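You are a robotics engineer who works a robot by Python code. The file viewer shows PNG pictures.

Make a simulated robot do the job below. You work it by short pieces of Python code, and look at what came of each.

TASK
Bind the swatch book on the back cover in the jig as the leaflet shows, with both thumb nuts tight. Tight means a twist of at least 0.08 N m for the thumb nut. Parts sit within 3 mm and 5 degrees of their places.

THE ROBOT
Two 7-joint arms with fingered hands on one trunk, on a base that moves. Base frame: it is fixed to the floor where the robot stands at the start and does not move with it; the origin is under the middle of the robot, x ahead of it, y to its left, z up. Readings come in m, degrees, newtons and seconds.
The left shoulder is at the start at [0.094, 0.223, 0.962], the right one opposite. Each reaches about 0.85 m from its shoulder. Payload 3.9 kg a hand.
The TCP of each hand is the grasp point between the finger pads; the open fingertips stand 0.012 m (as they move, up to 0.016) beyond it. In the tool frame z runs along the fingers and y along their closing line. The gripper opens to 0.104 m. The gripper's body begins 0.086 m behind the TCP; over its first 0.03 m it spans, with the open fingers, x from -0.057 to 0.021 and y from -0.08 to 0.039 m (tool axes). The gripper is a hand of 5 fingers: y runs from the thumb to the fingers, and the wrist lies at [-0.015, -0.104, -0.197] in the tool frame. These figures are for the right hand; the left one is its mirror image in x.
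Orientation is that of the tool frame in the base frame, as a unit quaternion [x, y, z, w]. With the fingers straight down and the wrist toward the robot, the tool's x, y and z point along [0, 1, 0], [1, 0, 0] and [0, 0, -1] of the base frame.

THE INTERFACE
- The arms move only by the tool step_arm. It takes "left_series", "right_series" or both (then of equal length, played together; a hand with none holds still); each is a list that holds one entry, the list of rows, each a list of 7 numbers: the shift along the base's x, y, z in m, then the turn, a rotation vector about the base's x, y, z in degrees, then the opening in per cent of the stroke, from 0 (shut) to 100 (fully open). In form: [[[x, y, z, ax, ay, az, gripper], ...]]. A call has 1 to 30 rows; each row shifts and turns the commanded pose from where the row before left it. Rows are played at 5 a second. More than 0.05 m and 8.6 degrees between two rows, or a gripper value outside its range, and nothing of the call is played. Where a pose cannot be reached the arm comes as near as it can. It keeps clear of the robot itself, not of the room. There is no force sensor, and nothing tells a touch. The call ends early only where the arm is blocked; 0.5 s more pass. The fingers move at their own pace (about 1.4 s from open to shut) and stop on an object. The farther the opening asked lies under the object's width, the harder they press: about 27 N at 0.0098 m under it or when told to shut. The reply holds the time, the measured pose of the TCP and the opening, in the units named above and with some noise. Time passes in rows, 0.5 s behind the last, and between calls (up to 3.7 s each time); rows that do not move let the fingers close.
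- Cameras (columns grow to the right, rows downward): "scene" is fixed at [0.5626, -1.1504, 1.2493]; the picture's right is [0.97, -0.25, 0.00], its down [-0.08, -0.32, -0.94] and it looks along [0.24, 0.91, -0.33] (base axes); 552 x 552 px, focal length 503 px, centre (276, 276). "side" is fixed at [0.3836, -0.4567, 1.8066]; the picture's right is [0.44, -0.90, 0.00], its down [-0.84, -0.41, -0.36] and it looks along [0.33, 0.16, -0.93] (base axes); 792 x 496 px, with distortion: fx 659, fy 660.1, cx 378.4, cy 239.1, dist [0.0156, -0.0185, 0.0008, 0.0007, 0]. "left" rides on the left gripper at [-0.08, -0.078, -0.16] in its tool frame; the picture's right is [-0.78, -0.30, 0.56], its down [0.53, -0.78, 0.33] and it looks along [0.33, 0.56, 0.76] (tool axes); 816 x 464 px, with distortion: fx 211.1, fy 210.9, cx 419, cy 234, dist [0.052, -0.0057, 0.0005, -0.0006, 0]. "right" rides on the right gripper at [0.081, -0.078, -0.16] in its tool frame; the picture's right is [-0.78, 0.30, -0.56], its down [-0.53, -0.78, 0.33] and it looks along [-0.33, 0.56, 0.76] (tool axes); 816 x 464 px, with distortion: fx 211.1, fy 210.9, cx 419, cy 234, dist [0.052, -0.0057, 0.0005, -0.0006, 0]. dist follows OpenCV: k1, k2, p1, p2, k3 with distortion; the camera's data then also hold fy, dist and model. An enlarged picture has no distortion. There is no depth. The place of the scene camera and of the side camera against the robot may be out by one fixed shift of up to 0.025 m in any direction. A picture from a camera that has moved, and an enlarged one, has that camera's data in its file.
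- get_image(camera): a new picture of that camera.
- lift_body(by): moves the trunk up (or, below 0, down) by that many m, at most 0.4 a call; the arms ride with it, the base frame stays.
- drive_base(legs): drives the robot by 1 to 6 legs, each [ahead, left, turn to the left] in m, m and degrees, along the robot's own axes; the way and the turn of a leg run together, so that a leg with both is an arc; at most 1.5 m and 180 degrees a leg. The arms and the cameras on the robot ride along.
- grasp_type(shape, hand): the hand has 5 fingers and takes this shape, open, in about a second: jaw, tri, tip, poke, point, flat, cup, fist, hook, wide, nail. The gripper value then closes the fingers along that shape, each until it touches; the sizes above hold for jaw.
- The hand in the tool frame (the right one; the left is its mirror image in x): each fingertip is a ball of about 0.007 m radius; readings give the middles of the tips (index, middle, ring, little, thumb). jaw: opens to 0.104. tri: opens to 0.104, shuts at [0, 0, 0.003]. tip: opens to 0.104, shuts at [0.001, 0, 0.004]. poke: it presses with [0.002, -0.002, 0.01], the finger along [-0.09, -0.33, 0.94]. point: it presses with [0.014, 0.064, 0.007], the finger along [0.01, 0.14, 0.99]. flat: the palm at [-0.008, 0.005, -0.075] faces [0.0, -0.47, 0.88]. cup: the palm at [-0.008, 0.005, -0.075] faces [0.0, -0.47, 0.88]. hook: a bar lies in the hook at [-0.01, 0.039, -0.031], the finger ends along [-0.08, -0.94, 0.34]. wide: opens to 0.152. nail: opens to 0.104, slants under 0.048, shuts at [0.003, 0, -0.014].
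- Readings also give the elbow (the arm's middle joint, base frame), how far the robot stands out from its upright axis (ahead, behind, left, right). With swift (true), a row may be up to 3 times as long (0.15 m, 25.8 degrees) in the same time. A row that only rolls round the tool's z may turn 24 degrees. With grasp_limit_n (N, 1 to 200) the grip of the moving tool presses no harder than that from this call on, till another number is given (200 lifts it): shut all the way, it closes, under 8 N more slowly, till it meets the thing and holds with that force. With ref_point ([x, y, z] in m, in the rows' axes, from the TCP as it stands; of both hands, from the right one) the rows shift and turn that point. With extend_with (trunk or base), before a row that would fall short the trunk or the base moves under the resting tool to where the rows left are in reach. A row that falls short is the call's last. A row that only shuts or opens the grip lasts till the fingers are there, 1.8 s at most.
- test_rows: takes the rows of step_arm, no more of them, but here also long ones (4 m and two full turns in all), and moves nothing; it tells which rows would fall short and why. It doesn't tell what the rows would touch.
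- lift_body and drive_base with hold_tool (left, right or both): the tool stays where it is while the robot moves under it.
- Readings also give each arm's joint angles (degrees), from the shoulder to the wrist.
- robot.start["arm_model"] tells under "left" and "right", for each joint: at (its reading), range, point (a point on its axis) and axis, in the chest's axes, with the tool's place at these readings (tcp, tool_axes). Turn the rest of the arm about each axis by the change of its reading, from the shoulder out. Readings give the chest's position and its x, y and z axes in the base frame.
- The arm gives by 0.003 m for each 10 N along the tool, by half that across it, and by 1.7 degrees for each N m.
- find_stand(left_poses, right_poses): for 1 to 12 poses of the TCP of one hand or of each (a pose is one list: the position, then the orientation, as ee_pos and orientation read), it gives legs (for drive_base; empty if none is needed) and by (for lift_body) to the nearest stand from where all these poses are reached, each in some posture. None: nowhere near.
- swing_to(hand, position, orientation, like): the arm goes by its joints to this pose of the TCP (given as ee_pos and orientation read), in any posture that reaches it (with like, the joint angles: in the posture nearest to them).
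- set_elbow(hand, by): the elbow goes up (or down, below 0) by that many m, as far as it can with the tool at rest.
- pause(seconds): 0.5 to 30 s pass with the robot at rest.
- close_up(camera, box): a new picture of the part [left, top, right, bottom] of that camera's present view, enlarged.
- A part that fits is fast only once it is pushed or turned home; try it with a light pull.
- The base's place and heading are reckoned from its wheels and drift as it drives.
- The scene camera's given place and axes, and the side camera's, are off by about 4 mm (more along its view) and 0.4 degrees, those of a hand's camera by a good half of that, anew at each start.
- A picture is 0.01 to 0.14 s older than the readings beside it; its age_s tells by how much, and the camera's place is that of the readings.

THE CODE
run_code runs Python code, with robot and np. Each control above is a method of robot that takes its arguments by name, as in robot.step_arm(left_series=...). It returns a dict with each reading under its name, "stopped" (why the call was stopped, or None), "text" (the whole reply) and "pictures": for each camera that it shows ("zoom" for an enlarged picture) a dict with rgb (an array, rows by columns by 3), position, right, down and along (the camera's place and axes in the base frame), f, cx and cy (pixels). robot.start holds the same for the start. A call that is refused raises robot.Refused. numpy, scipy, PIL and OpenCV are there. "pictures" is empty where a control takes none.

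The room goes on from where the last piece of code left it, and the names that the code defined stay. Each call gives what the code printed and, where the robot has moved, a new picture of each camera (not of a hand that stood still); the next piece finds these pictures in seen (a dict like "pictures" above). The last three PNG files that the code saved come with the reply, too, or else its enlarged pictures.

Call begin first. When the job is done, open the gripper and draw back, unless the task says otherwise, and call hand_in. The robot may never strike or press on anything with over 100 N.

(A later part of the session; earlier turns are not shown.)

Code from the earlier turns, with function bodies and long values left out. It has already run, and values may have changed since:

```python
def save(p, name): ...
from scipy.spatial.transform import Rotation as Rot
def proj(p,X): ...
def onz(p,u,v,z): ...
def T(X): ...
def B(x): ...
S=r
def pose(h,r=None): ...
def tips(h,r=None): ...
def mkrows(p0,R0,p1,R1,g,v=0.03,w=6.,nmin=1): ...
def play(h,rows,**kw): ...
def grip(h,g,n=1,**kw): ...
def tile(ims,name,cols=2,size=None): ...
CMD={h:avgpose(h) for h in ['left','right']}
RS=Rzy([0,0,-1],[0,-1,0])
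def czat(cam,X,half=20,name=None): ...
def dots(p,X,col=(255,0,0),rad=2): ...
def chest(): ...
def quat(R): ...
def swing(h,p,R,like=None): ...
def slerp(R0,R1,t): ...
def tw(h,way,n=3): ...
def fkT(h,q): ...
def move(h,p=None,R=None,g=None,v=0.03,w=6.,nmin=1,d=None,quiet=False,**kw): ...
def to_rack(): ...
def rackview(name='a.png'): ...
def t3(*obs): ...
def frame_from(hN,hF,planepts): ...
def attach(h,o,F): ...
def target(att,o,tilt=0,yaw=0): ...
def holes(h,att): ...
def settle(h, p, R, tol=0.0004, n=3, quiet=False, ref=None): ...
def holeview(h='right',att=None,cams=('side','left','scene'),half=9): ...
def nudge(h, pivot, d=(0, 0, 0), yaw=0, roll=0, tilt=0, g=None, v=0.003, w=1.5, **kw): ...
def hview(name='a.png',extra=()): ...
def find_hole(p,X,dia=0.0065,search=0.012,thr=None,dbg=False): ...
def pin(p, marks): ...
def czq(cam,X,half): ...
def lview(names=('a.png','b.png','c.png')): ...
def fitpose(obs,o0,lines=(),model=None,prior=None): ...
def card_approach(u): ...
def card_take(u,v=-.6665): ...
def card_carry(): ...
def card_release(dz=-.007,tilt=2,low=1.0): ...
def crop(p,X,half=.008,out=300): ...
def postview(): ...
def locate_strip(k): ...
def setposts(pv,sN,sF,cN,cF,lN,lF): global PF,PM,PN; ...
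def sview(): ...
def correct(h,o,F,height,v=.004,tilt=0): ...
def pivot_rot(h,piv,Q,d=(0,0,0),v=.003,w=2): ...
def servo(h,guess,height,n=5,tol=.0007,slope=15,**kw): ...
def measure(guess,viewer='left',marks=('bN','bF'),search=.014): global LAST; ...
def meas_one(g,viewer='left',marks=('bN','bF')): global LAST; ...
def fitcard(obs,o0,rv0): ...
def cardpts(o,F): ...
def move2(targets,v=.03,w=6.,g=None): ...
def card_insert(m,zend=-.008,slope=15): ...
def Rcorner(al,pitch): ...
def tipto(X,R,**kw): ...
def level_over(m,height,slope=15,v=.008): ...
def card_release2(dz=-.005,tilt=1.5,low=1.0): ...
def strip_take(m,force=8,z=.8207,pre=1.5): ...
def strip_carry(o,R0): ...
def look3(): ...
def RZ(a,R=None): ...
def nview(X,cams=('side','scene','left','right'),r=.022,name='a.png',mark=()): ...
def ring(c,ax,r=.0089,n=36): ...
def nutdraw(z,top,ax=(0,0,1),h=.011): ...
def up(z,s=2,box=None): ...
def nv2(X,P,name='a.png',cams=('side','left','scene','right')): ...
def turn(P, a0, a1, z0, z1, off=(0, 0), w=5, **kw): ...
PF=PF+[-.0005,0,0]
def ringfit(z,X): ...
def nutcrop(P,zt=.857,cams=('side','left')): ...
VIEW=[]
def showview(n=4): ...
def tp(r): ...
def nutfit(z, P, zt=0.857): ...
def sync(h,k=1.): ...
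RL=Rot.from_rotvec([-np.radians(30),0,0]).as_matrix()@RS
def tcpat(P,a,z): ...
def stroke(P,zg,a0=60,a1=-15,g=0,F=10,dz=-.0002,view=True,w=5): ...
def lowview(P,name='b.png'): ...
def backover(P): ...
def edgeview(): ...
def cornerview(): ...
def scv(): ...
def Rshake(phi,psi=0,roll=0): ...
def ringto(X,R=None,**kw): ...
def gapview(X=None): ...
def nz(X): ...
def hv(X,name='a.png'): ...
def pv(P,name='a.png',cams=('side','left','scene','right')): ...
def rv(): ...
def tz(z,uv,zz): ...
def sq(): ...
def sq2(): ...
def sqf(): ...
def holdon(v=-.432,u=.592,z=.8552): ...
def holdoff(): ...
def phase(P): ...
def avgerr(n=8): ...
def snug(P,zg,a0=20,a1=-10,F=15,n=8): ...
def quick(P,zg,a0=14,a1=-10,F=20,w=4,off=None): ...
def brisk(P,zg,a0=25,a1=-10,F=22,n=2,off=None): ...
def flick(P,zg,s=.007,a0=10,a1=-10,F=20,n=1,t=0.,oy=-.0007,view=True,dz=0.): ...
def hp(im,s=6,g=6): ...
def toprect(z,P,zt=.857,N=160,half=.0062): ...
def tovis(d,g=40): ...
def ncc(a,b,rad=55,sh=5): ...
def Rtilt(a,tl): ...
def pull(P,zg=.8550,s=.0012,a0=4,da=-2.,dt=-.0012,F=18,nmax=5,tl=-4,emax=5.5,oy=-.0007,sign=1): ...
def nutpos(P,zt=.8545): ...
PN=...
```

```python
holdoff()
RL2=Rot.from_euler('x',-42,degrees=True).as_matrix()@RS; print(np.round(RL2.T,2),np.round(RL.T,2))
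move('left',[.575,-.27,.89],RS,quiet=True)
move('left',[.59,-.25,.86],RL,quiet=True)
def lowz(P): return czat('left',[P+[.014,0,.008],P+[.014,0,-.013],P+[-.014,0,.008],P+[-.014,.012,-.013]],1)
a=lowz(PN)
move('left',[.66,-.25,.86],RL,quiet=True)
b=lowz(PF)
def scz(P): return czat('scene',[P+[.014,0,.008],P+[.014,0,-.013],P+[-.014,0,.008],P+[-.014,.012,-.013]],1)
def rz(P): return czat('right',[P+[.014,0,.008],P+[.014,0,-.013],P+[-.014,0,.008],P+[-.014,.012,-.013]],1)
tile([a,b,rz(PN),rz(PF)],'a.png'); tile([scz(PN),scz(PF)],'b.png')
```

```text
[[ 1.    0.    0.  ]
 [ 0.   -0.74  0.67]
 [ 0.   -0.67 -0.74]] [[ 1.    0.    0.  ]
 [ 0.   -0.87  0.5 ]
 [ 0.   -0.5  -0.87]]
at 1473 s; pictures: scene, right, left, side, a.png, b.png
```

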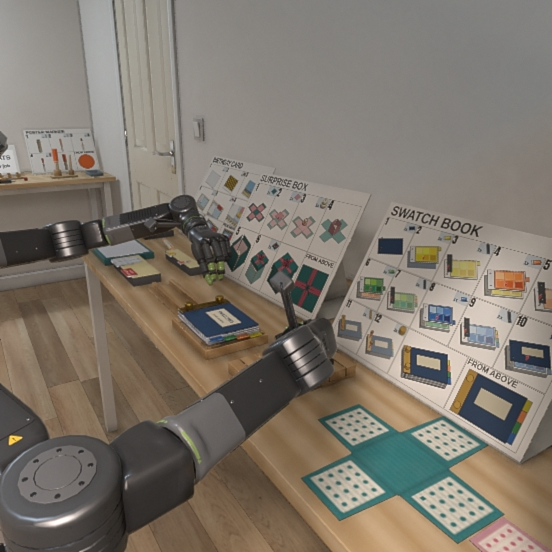

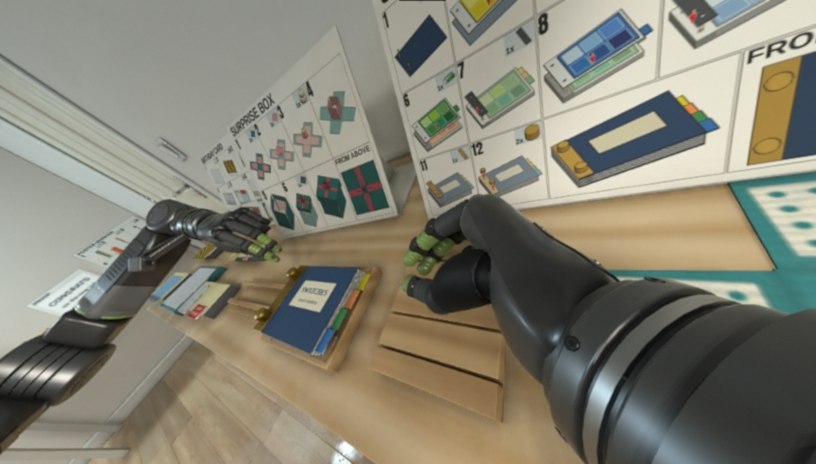

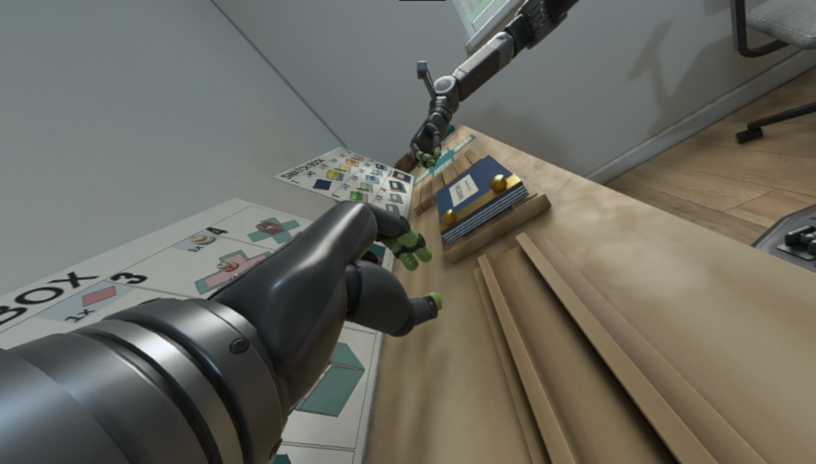

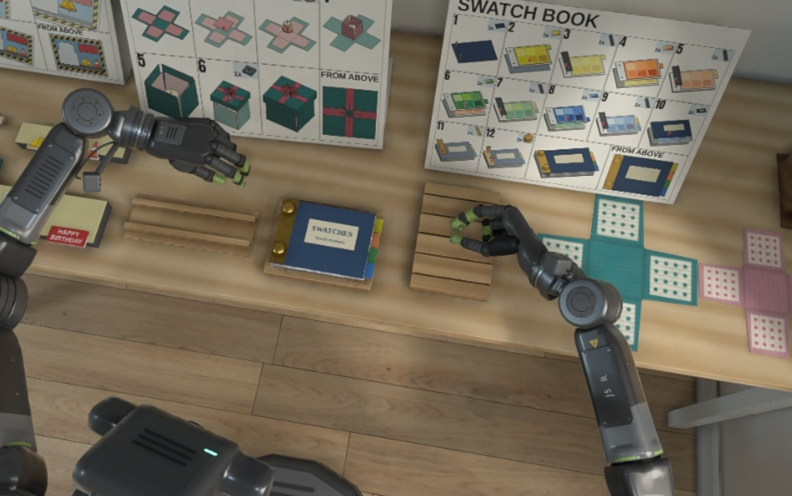

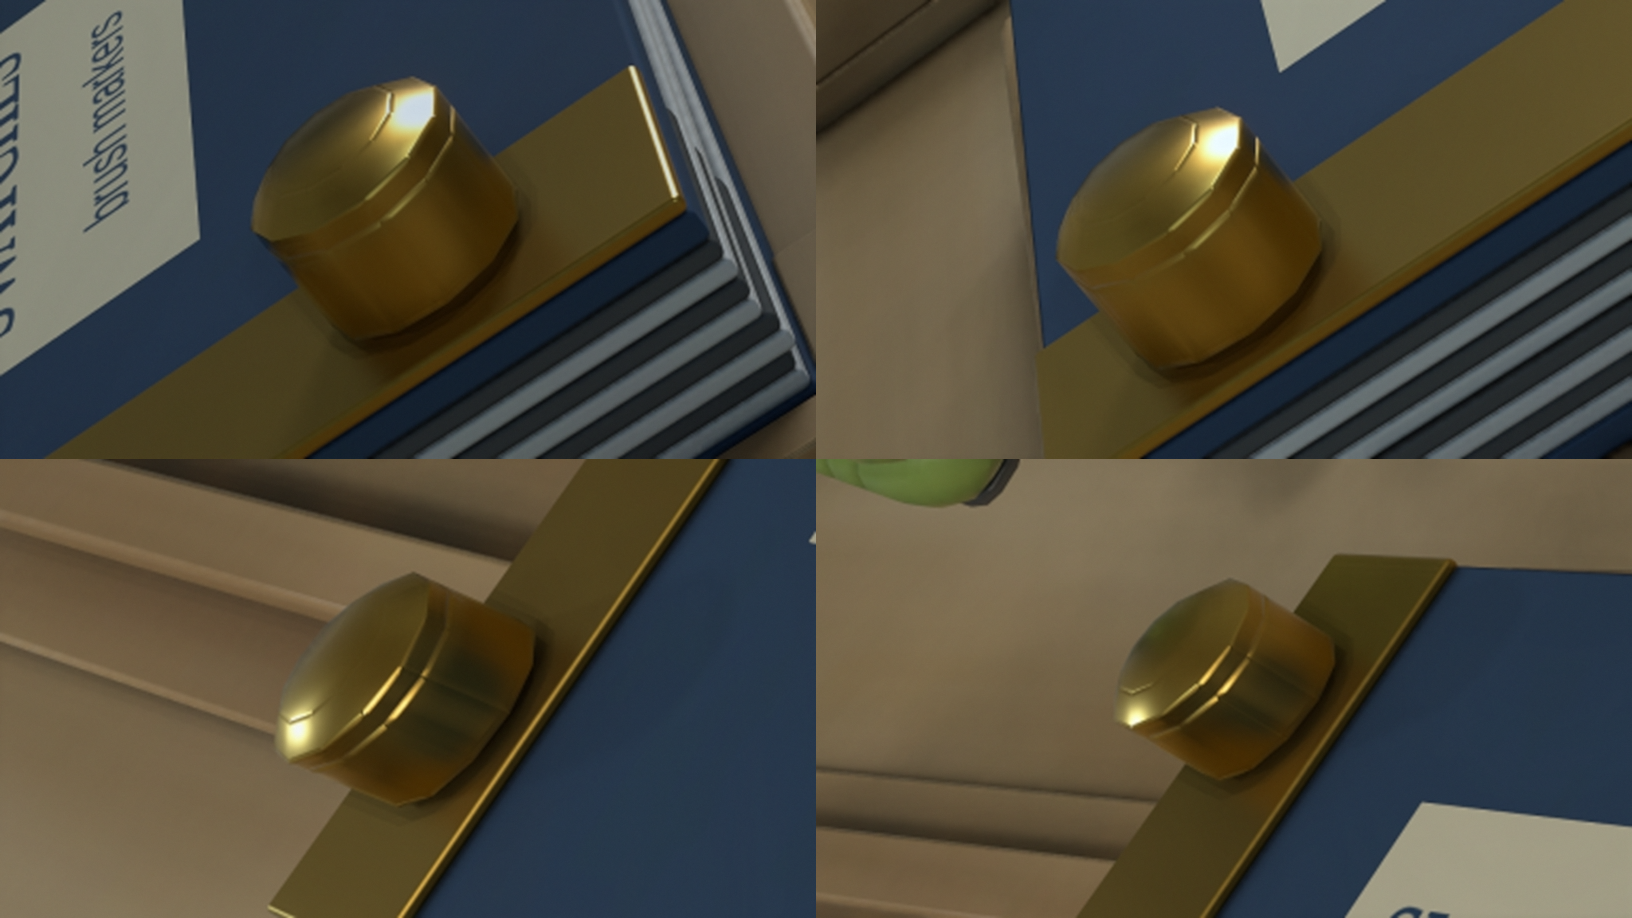

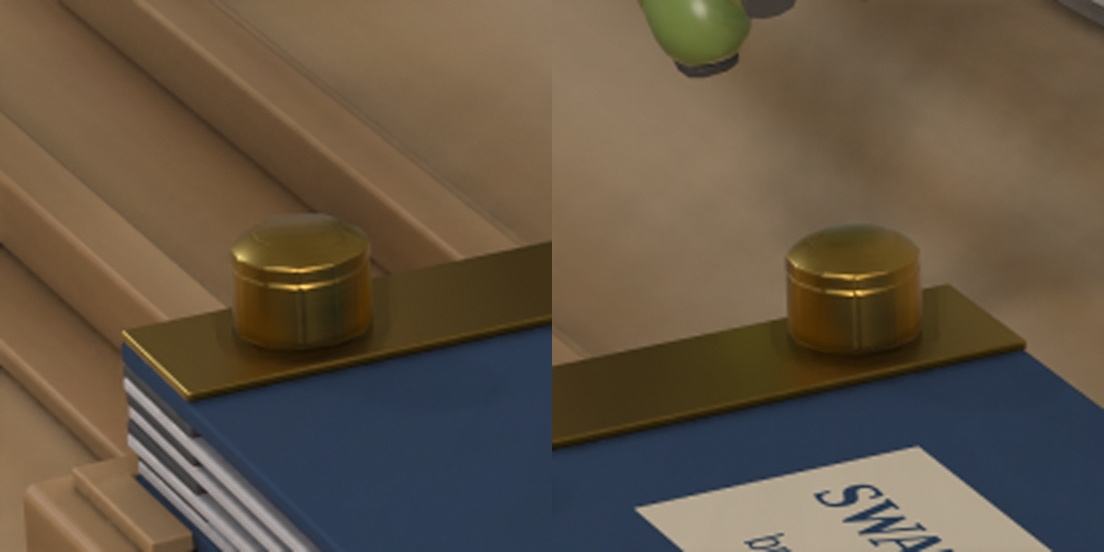

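```python
RE=Rot.from_euler('y',-60,degrees=True).as_matrix()@RS
RE1=Rot.from_euler('y',-30,degrees=True).as_matrix()@RS
pE=np.array([.62,-.27,.848]); print('cam',pE+RE@[-.08,-.078,-.16],'wrist',pE+RE@[.015,-.104,-.197])
tw('left',[(np.array([.62,-.26,.92]),RS),(np.array([.62,-.26,.90]),RE1),(np.array([.62,-.27,.88]),RE),(pE,RE)])
print(S['left_joint angles'],T(np.array(S['left_elbow'])))
```

```text
cam [ 0.4414 -0.192   0.8587] wrist [ 0.4569 -0.166   0.9595]
every row is in reach
[97.3, 34.3, -65.1, 60.3, 134.9, -75.2, -69.4] [0.388  0.0355 0.9247]
at 1473 s; pictures: scene, side
```

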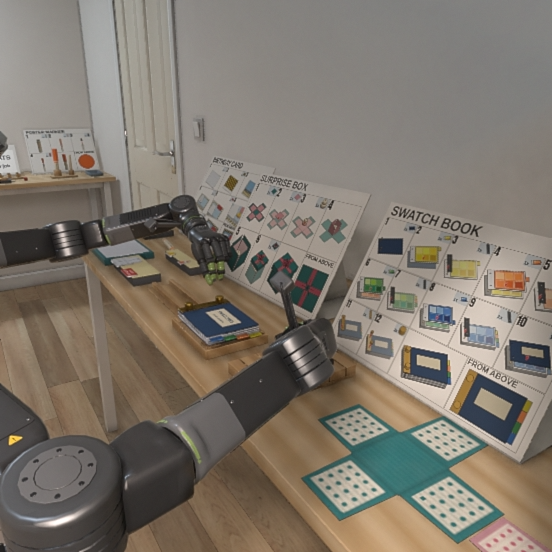

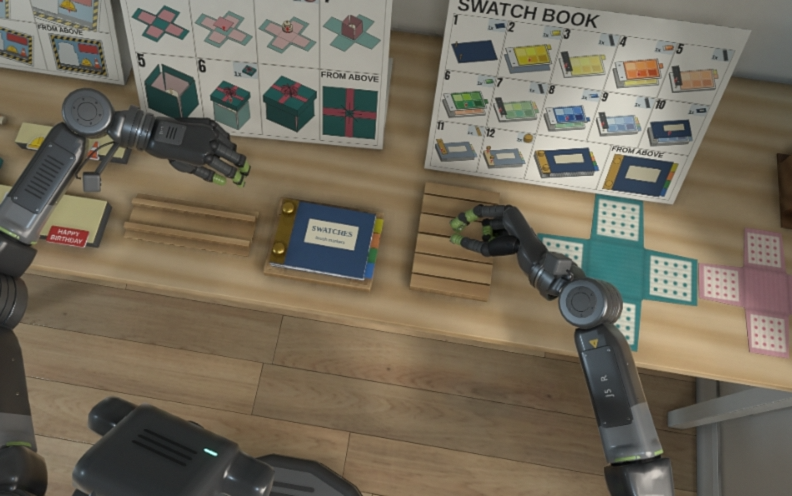

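```python
RE=Rot.from_euler('y',-64,degrees=True).as_matrix()@RS
move('left',[.62,-.26,.92],RS,quiet=True)
move('left',[.62,-.26,.90],RE1,quiet=True)
move('left',[.62,-.265,.88],RE)
move('left',[.62,-.27,.851],RE,v=.012)
def edgeon(name='a.png'):
    out=[]
    for P in (PN,PF):
        z=czat('left',[P+[.010,.010,.006],P+[.010,.010,-.012],P+[-.010,-.010,.006],P+[-.010,-.010,-.012]],1); out.append(z)
    print(T(out[0]['position'])); tile(out,name,cols=1); return out
eo=edgeon()
```

```text
left at [ 0.6194 -0.2636  0.88  ] err mm [-0.6  1.4  0. ] deg [-0.2 -0.1 -0.3] open 0.0262 q [103.  53. -81. 123.  43. -39. -22.]
left at [ 0.6199 -0.2701  0.8516] err mm [-0.1 -0.1  0.6] deg [-0.1 -0.1 -0.2] open 0.0262 q [100.  52. -83. 123.  37. -38. -19.]
[ 0.4388 -0.1934  0.8475]
at 1479 s; pictures: scene, left, side, a.png
```

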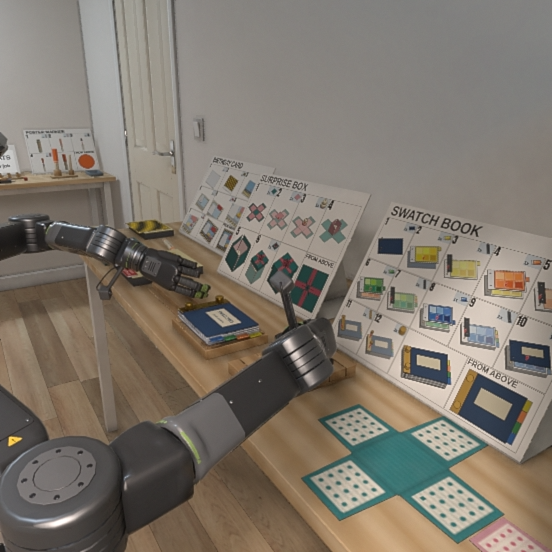

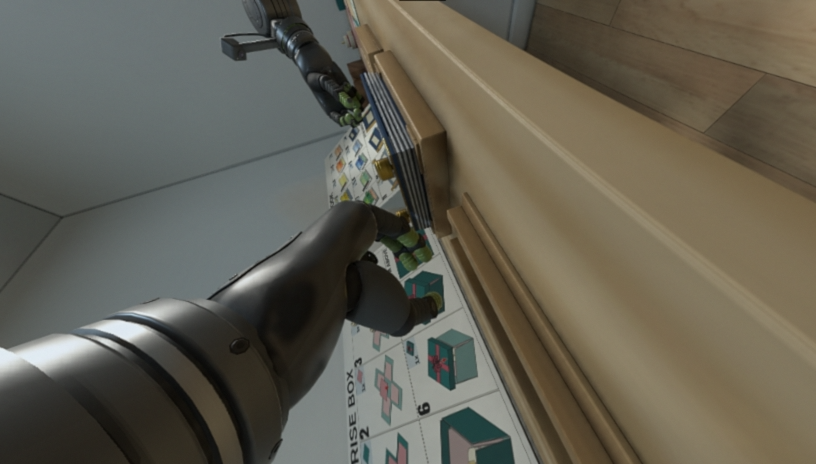

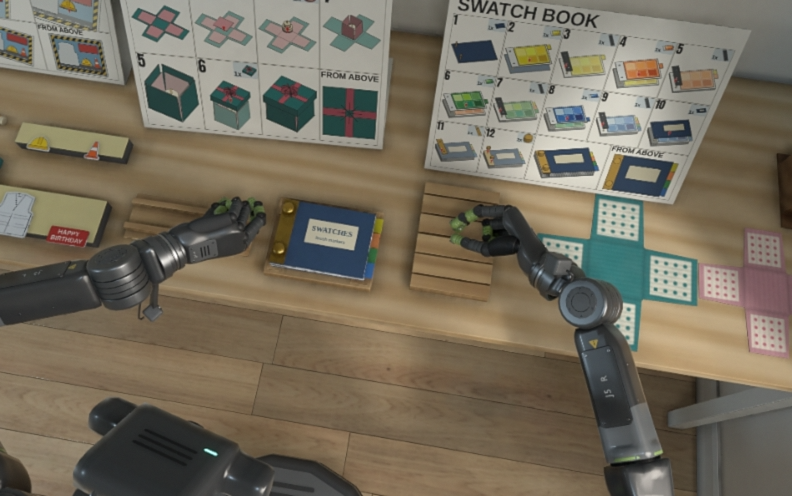

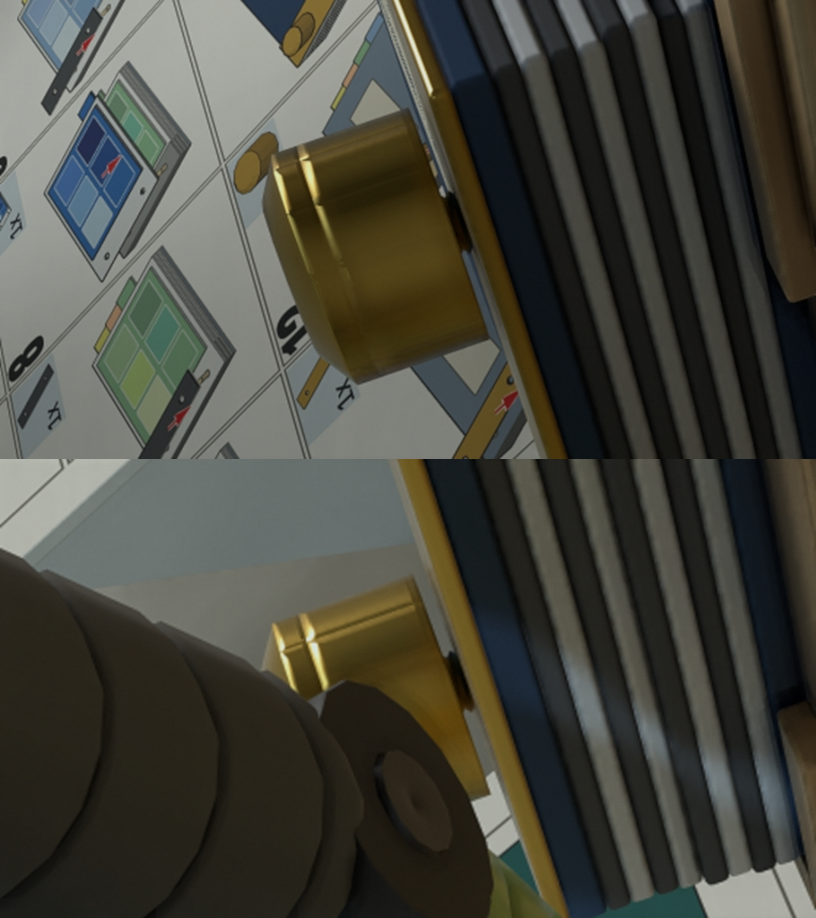

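```python
move('left',[.62,-.265,.89],RE,v=.015,quiet=True)
move('left',[.61,-.27,.91],RE1,quiet=True)
move('left',[.58,-.32,.91],RS,quiet=True)
PN=nutpos(PN); print(PN)
move('left',tcpat(PN,85,.885),RZ(85)); sync('left',.8)
move('left',tcpat(PN,85,.868),RZ(85),v=.008,quiet=True); sync('left',.8)
move('left',tcpat(PN,85,.8570),RZ(85),v=.005)
def gv(P):
    pts=[P+[.026,0,.016],P+[.026,0,-.012],P+[-.026,0,.016],P+[-.026,0,-.012]]
    return [dots(czat(c,pts,1),tips('left')[[0,1,4]],(255,0,0),2) for c in ('scene','right')]
A=gv(PN)
r=grip('left',0,1,grasp_limit_n=8); print(tp(r),pose('left')[0])
B_=gv(PN)
grip('left',26,1)
tile(A+B_,'a.png')
```

```text
[ 0.5561 -0.3482  0.851 ]
left at [ 0.5564 -0.3491  0.8841] err mm [-0.4 -0.8 -0.9] deg [ 0.1 -0.2  0.2] open 0.0262 q [ 139.   22. -102.  108.   80.  -75.   84.]
left at [ 0.5564 -0.3484  0.8565] err mm [-0.5 -0.1 -0.5] deg [ 0.1 -0.1 -0.1] open 0.0262 q [ 136.   22. -104.  109.   76.  -74.   86.]
(0.0089, [[-10.2, 10.0, 4.6], [8.8, 9.6, 4.3], [0.1, -15.4, 3.5]]) [ 0.5559 -0.3484  0.8563]
at 1491 s; pictures: scene, left, side, a.png
```

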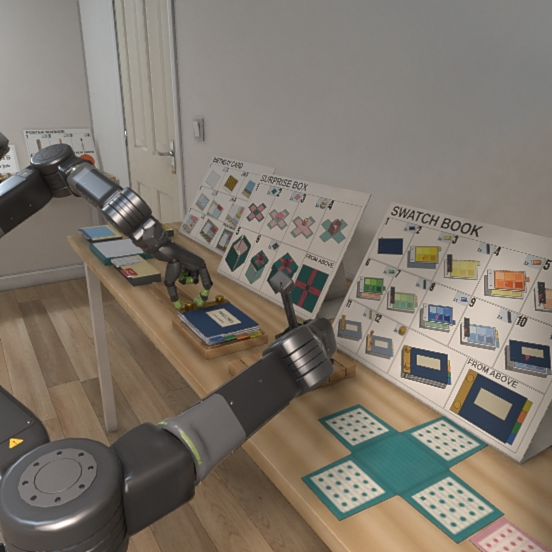

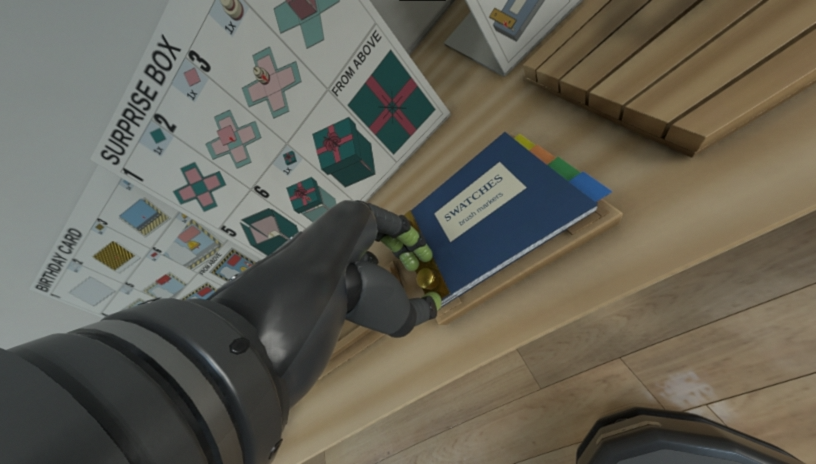

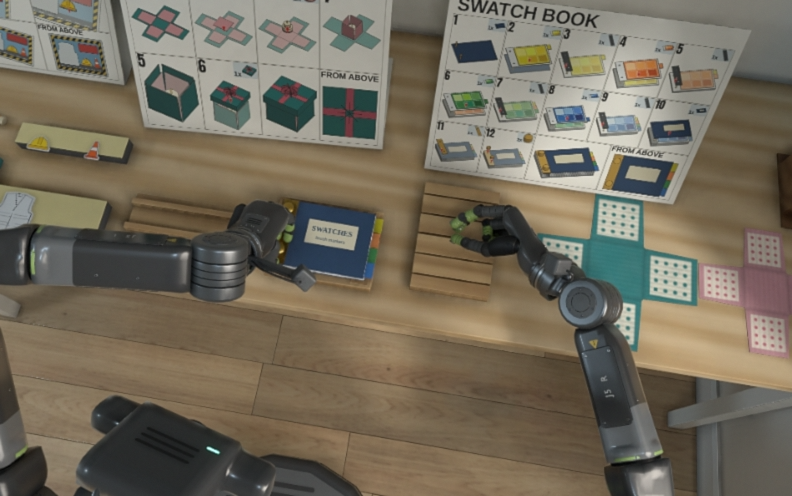

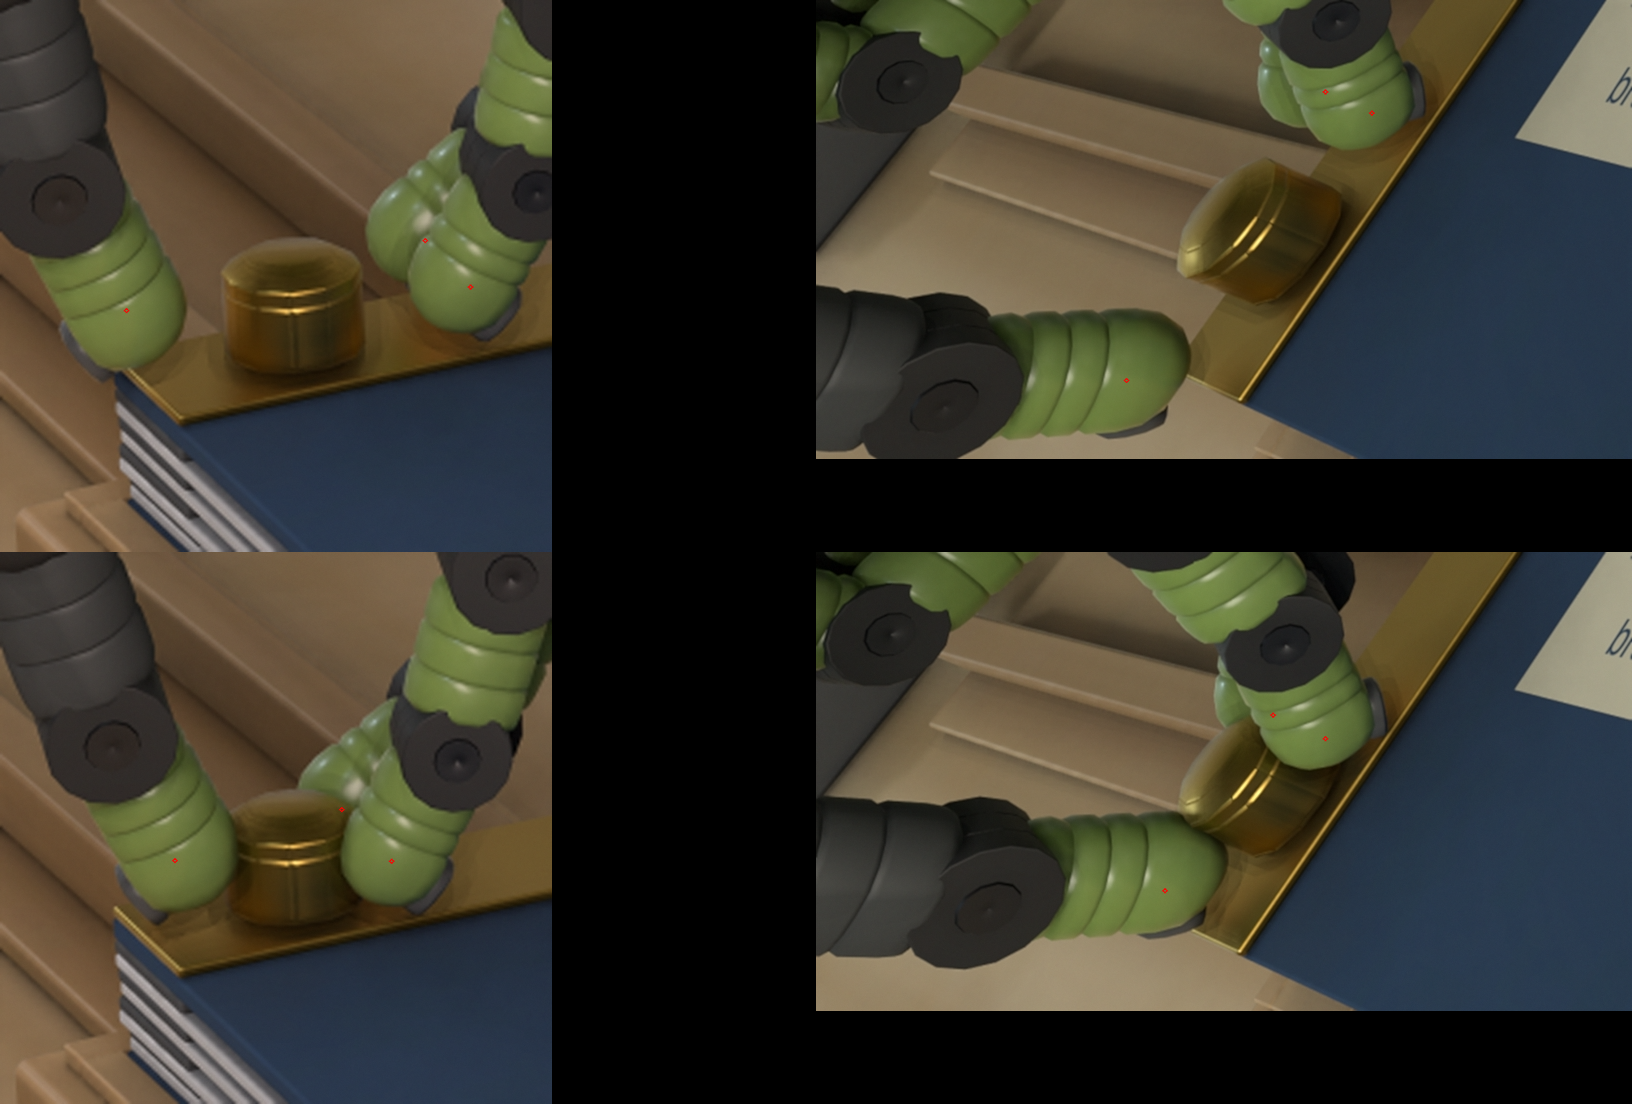

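```python
move('left',d=[0,0,.03],v=.01,quiet=True)
for g in (60,90):
    r=grip('left',g,2); print(g,np.round(np.array(r['left_fingertips'])*1000,1).tolist())
    p,R=pose('left'); X=tips('left')[:2].mean(0)
    save(dots(czat('scene',[X+[.04,0,.07],X+[-.04,0,-.015]],1),tips('left')[[0,1]],(255,0,0),2),'a.png' if g==60 else 'b.png')
```

```text
60 [[-9.3, 38.4, 3.3], [8.0, 38.8, 4.0], [25.3, -7.5, -56.2], [36.2, -8.2, -62.1], [-0.3, -38.9, 3.2]]
90 [[-9.0, 54.1, 4.8], [8.3, 54.4, 3.8], [25.3, -7.5, -56.2], [36.2, -8.2, -62.1], [0.0, -55.0, 2.6]]
at 1494 s; pictures: scene, left, side, a.png, b.png
```

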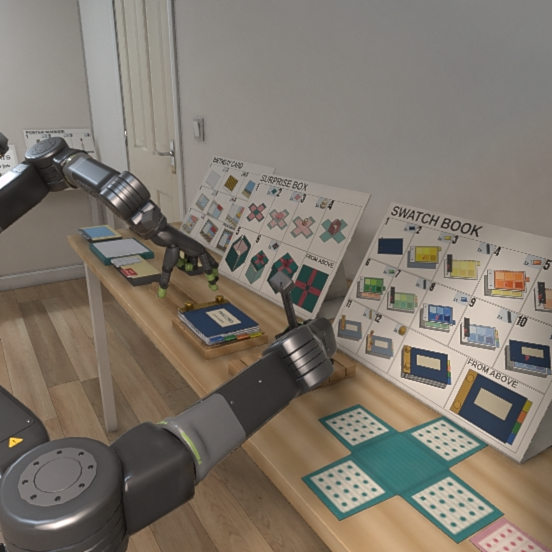

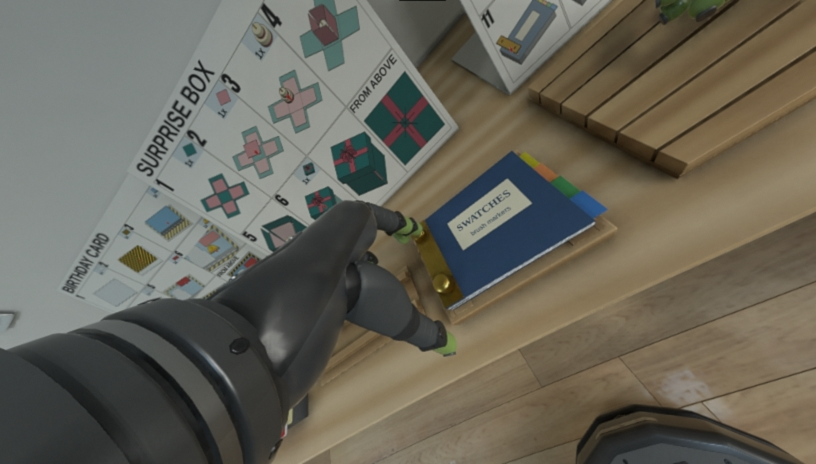

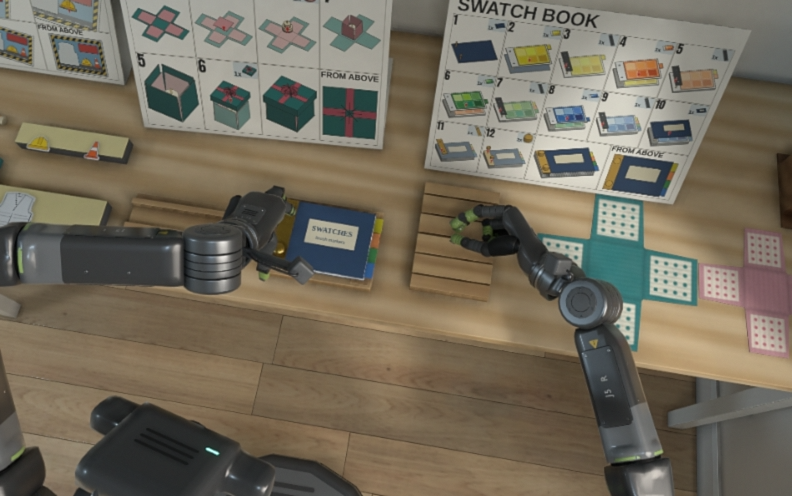

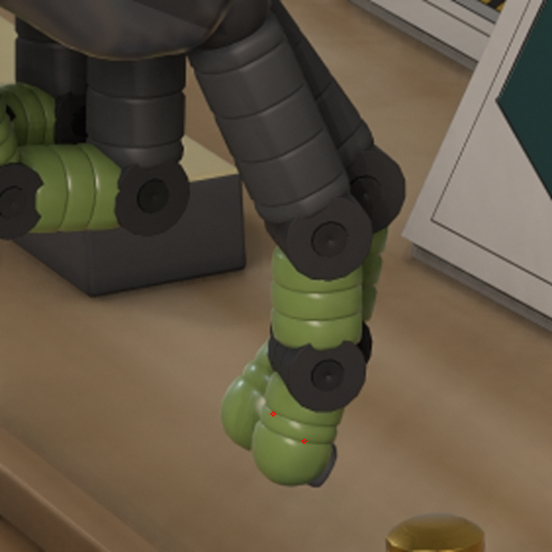

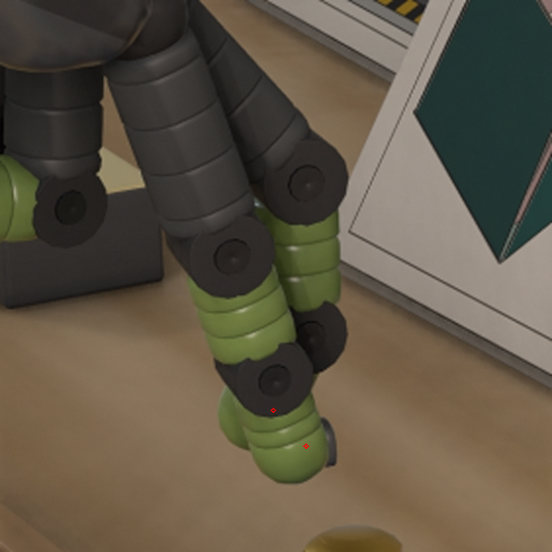

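```python
r=grip('left',70,2); ft=np.array(r['left_fingertips']); print(np.round(ft*1000,1).tolist())
FT=np.array([-.0004,.0430,0.])
def top(P,a,z): return np.array([P[0],P[1],z])-RZ(a)@FT
move('left',top(PN,60,.885),RZ(60)); sync('left',.8)
move('left',top(PN,60,.871),RZ(60),v=.005); print(tips('left')[:2])
def tv(P,name='a.png'):
    pts=[P+[.016,.012,.024],P+[.016,-.012,-.010],P+[-.016,-.012,.024],P+[-.016,.012,-.010]]
    zs=[czat(c,pts,1) for c in ('scene','right','side','left')]
    tile([dots(dots(z,tips('left')[[0,1]],(255,0,0),2),[[P[0],P[1],.8565]],(0,255,0),2) for z in zs],name); return zs
zs=tv(PN)
```

```text
[[-8.9, 40.9, 4.2], [9.4, 41.4, 4.5], [24.4, -6.6, -57.6], [36.5, -7.6, -63.5], [-0.2, -39.8, 3.8]]
left at [ 0.5194 -0.3259  0.8845] err mm [ 0.3  0.5 -0.5] deg [ 0.  -0.4  0.1] open 0.0709 q [136.  34. -99. 117.  83. -64.  58.]
left at [ 0.5193 -0.3265  0.8706] err mm [ 0.2 -0.1 -0.4] deg [ 0.1 -0.3  0.2] open 0.0709 q [ 135.   34. -100.  118.   81.  -63.   60.]
[[ 0.5518 -0.3558  0.8668]
 [ 0.5614 -0.3401  0.8664]]
at 1498 s; pictures: scene, left, side, a.png
```

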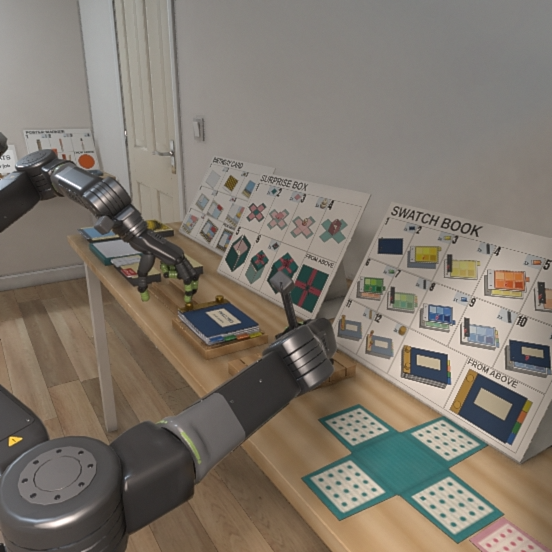

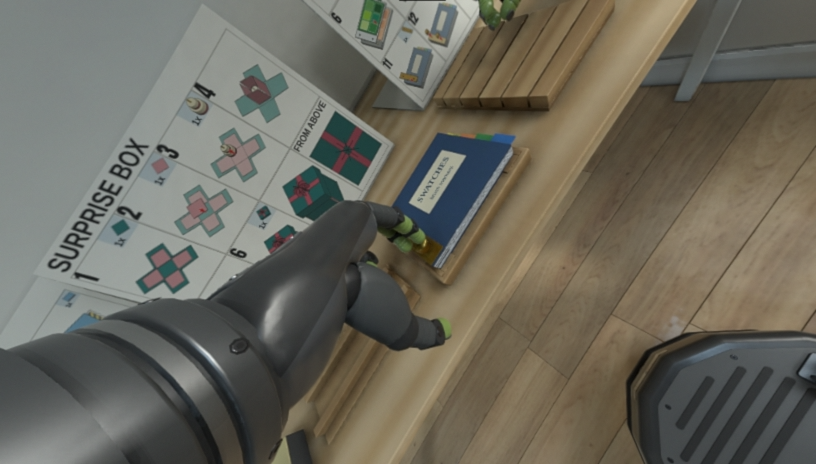

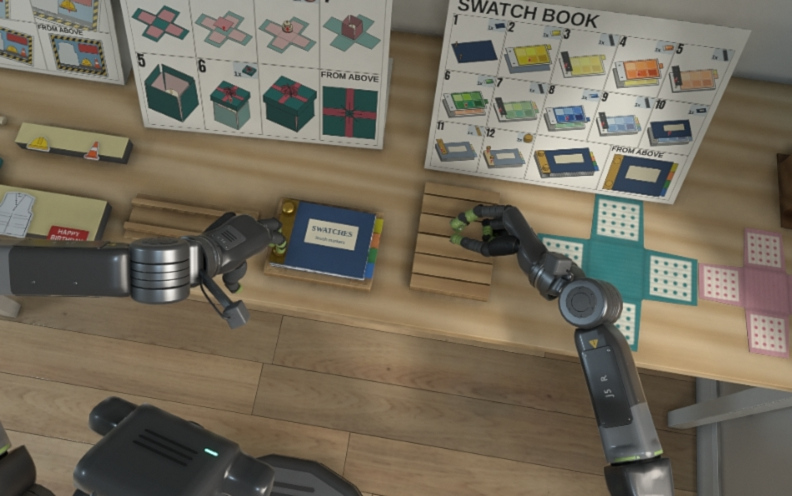

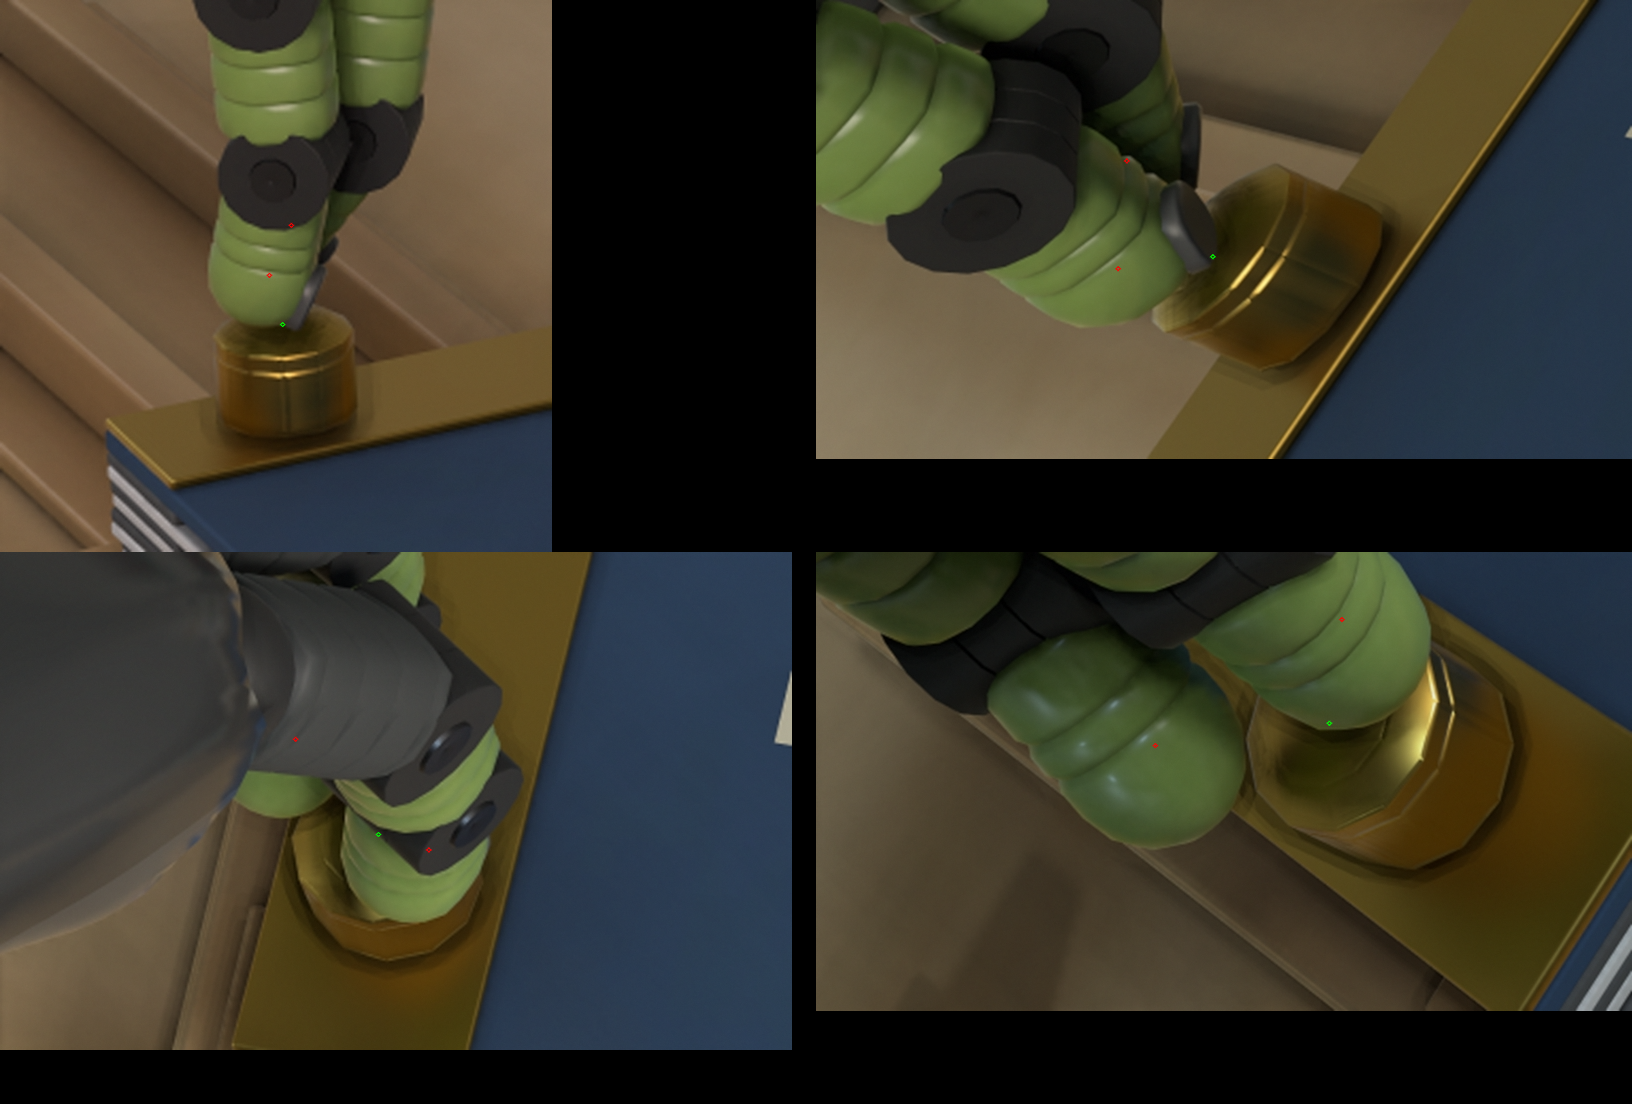

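```python
move('left',d=[0,0,.008],v=.008,quiet=True)
r=grip('left',80,3); 
fts=[]
ft=np.array(r['left_fingertips']); print(np.round(ft*1000,1).tolist())
FT=np.array([-.0002,.0482,.006]); TL=-10
def top(P,a,z): return np.array([P[0],P[1],z])-Rtilt(a,TL)@FT     # z = height of the ball centres
move('left',top(PN,60,.873),Rtilt(60,TL)); sync('left',.8)
move('left',top(PN,60,.8645),Rtilt(60,TL),v=.004); print(np.round(tips('left'),4))
zs=tv(PN)
```

```text
[[-9.5, 48.2, 4.1], [8.9, 48.5, 4.4], [25.6, -6.8, -54.7], [35.9, -7.8, -61.9], [0.0, -50.3, 2.7]]
left at [ 0.5131 -0.3243  0.8711] err mm [-1.1 -0.5  0.6] deg [-0.2 -0.1  0.1] open 0.083 q [ 133.   39. -100.  127.   66.  -60.   70.]
left at [ 0.5141 -0.3226  0.8618] err mm [-0.1  1.2 -0.2] deg [-0.1 -0.1  0.1] open 0.083 q [ 132.   39. -100.  127.   64.  -60.   70.]
[[ 0.5512 -0.3549  0.8662]
 [ 0.5606 -0.3391  0.866 ]
 [ 0.5128 -0.2923  0.9145]
 [ 0.5159 -0.2822  0.9214]
 [ 0.4716 -0.2982  0.8503]]
at 1501 s; pictures: scene, left, side, a.png
```

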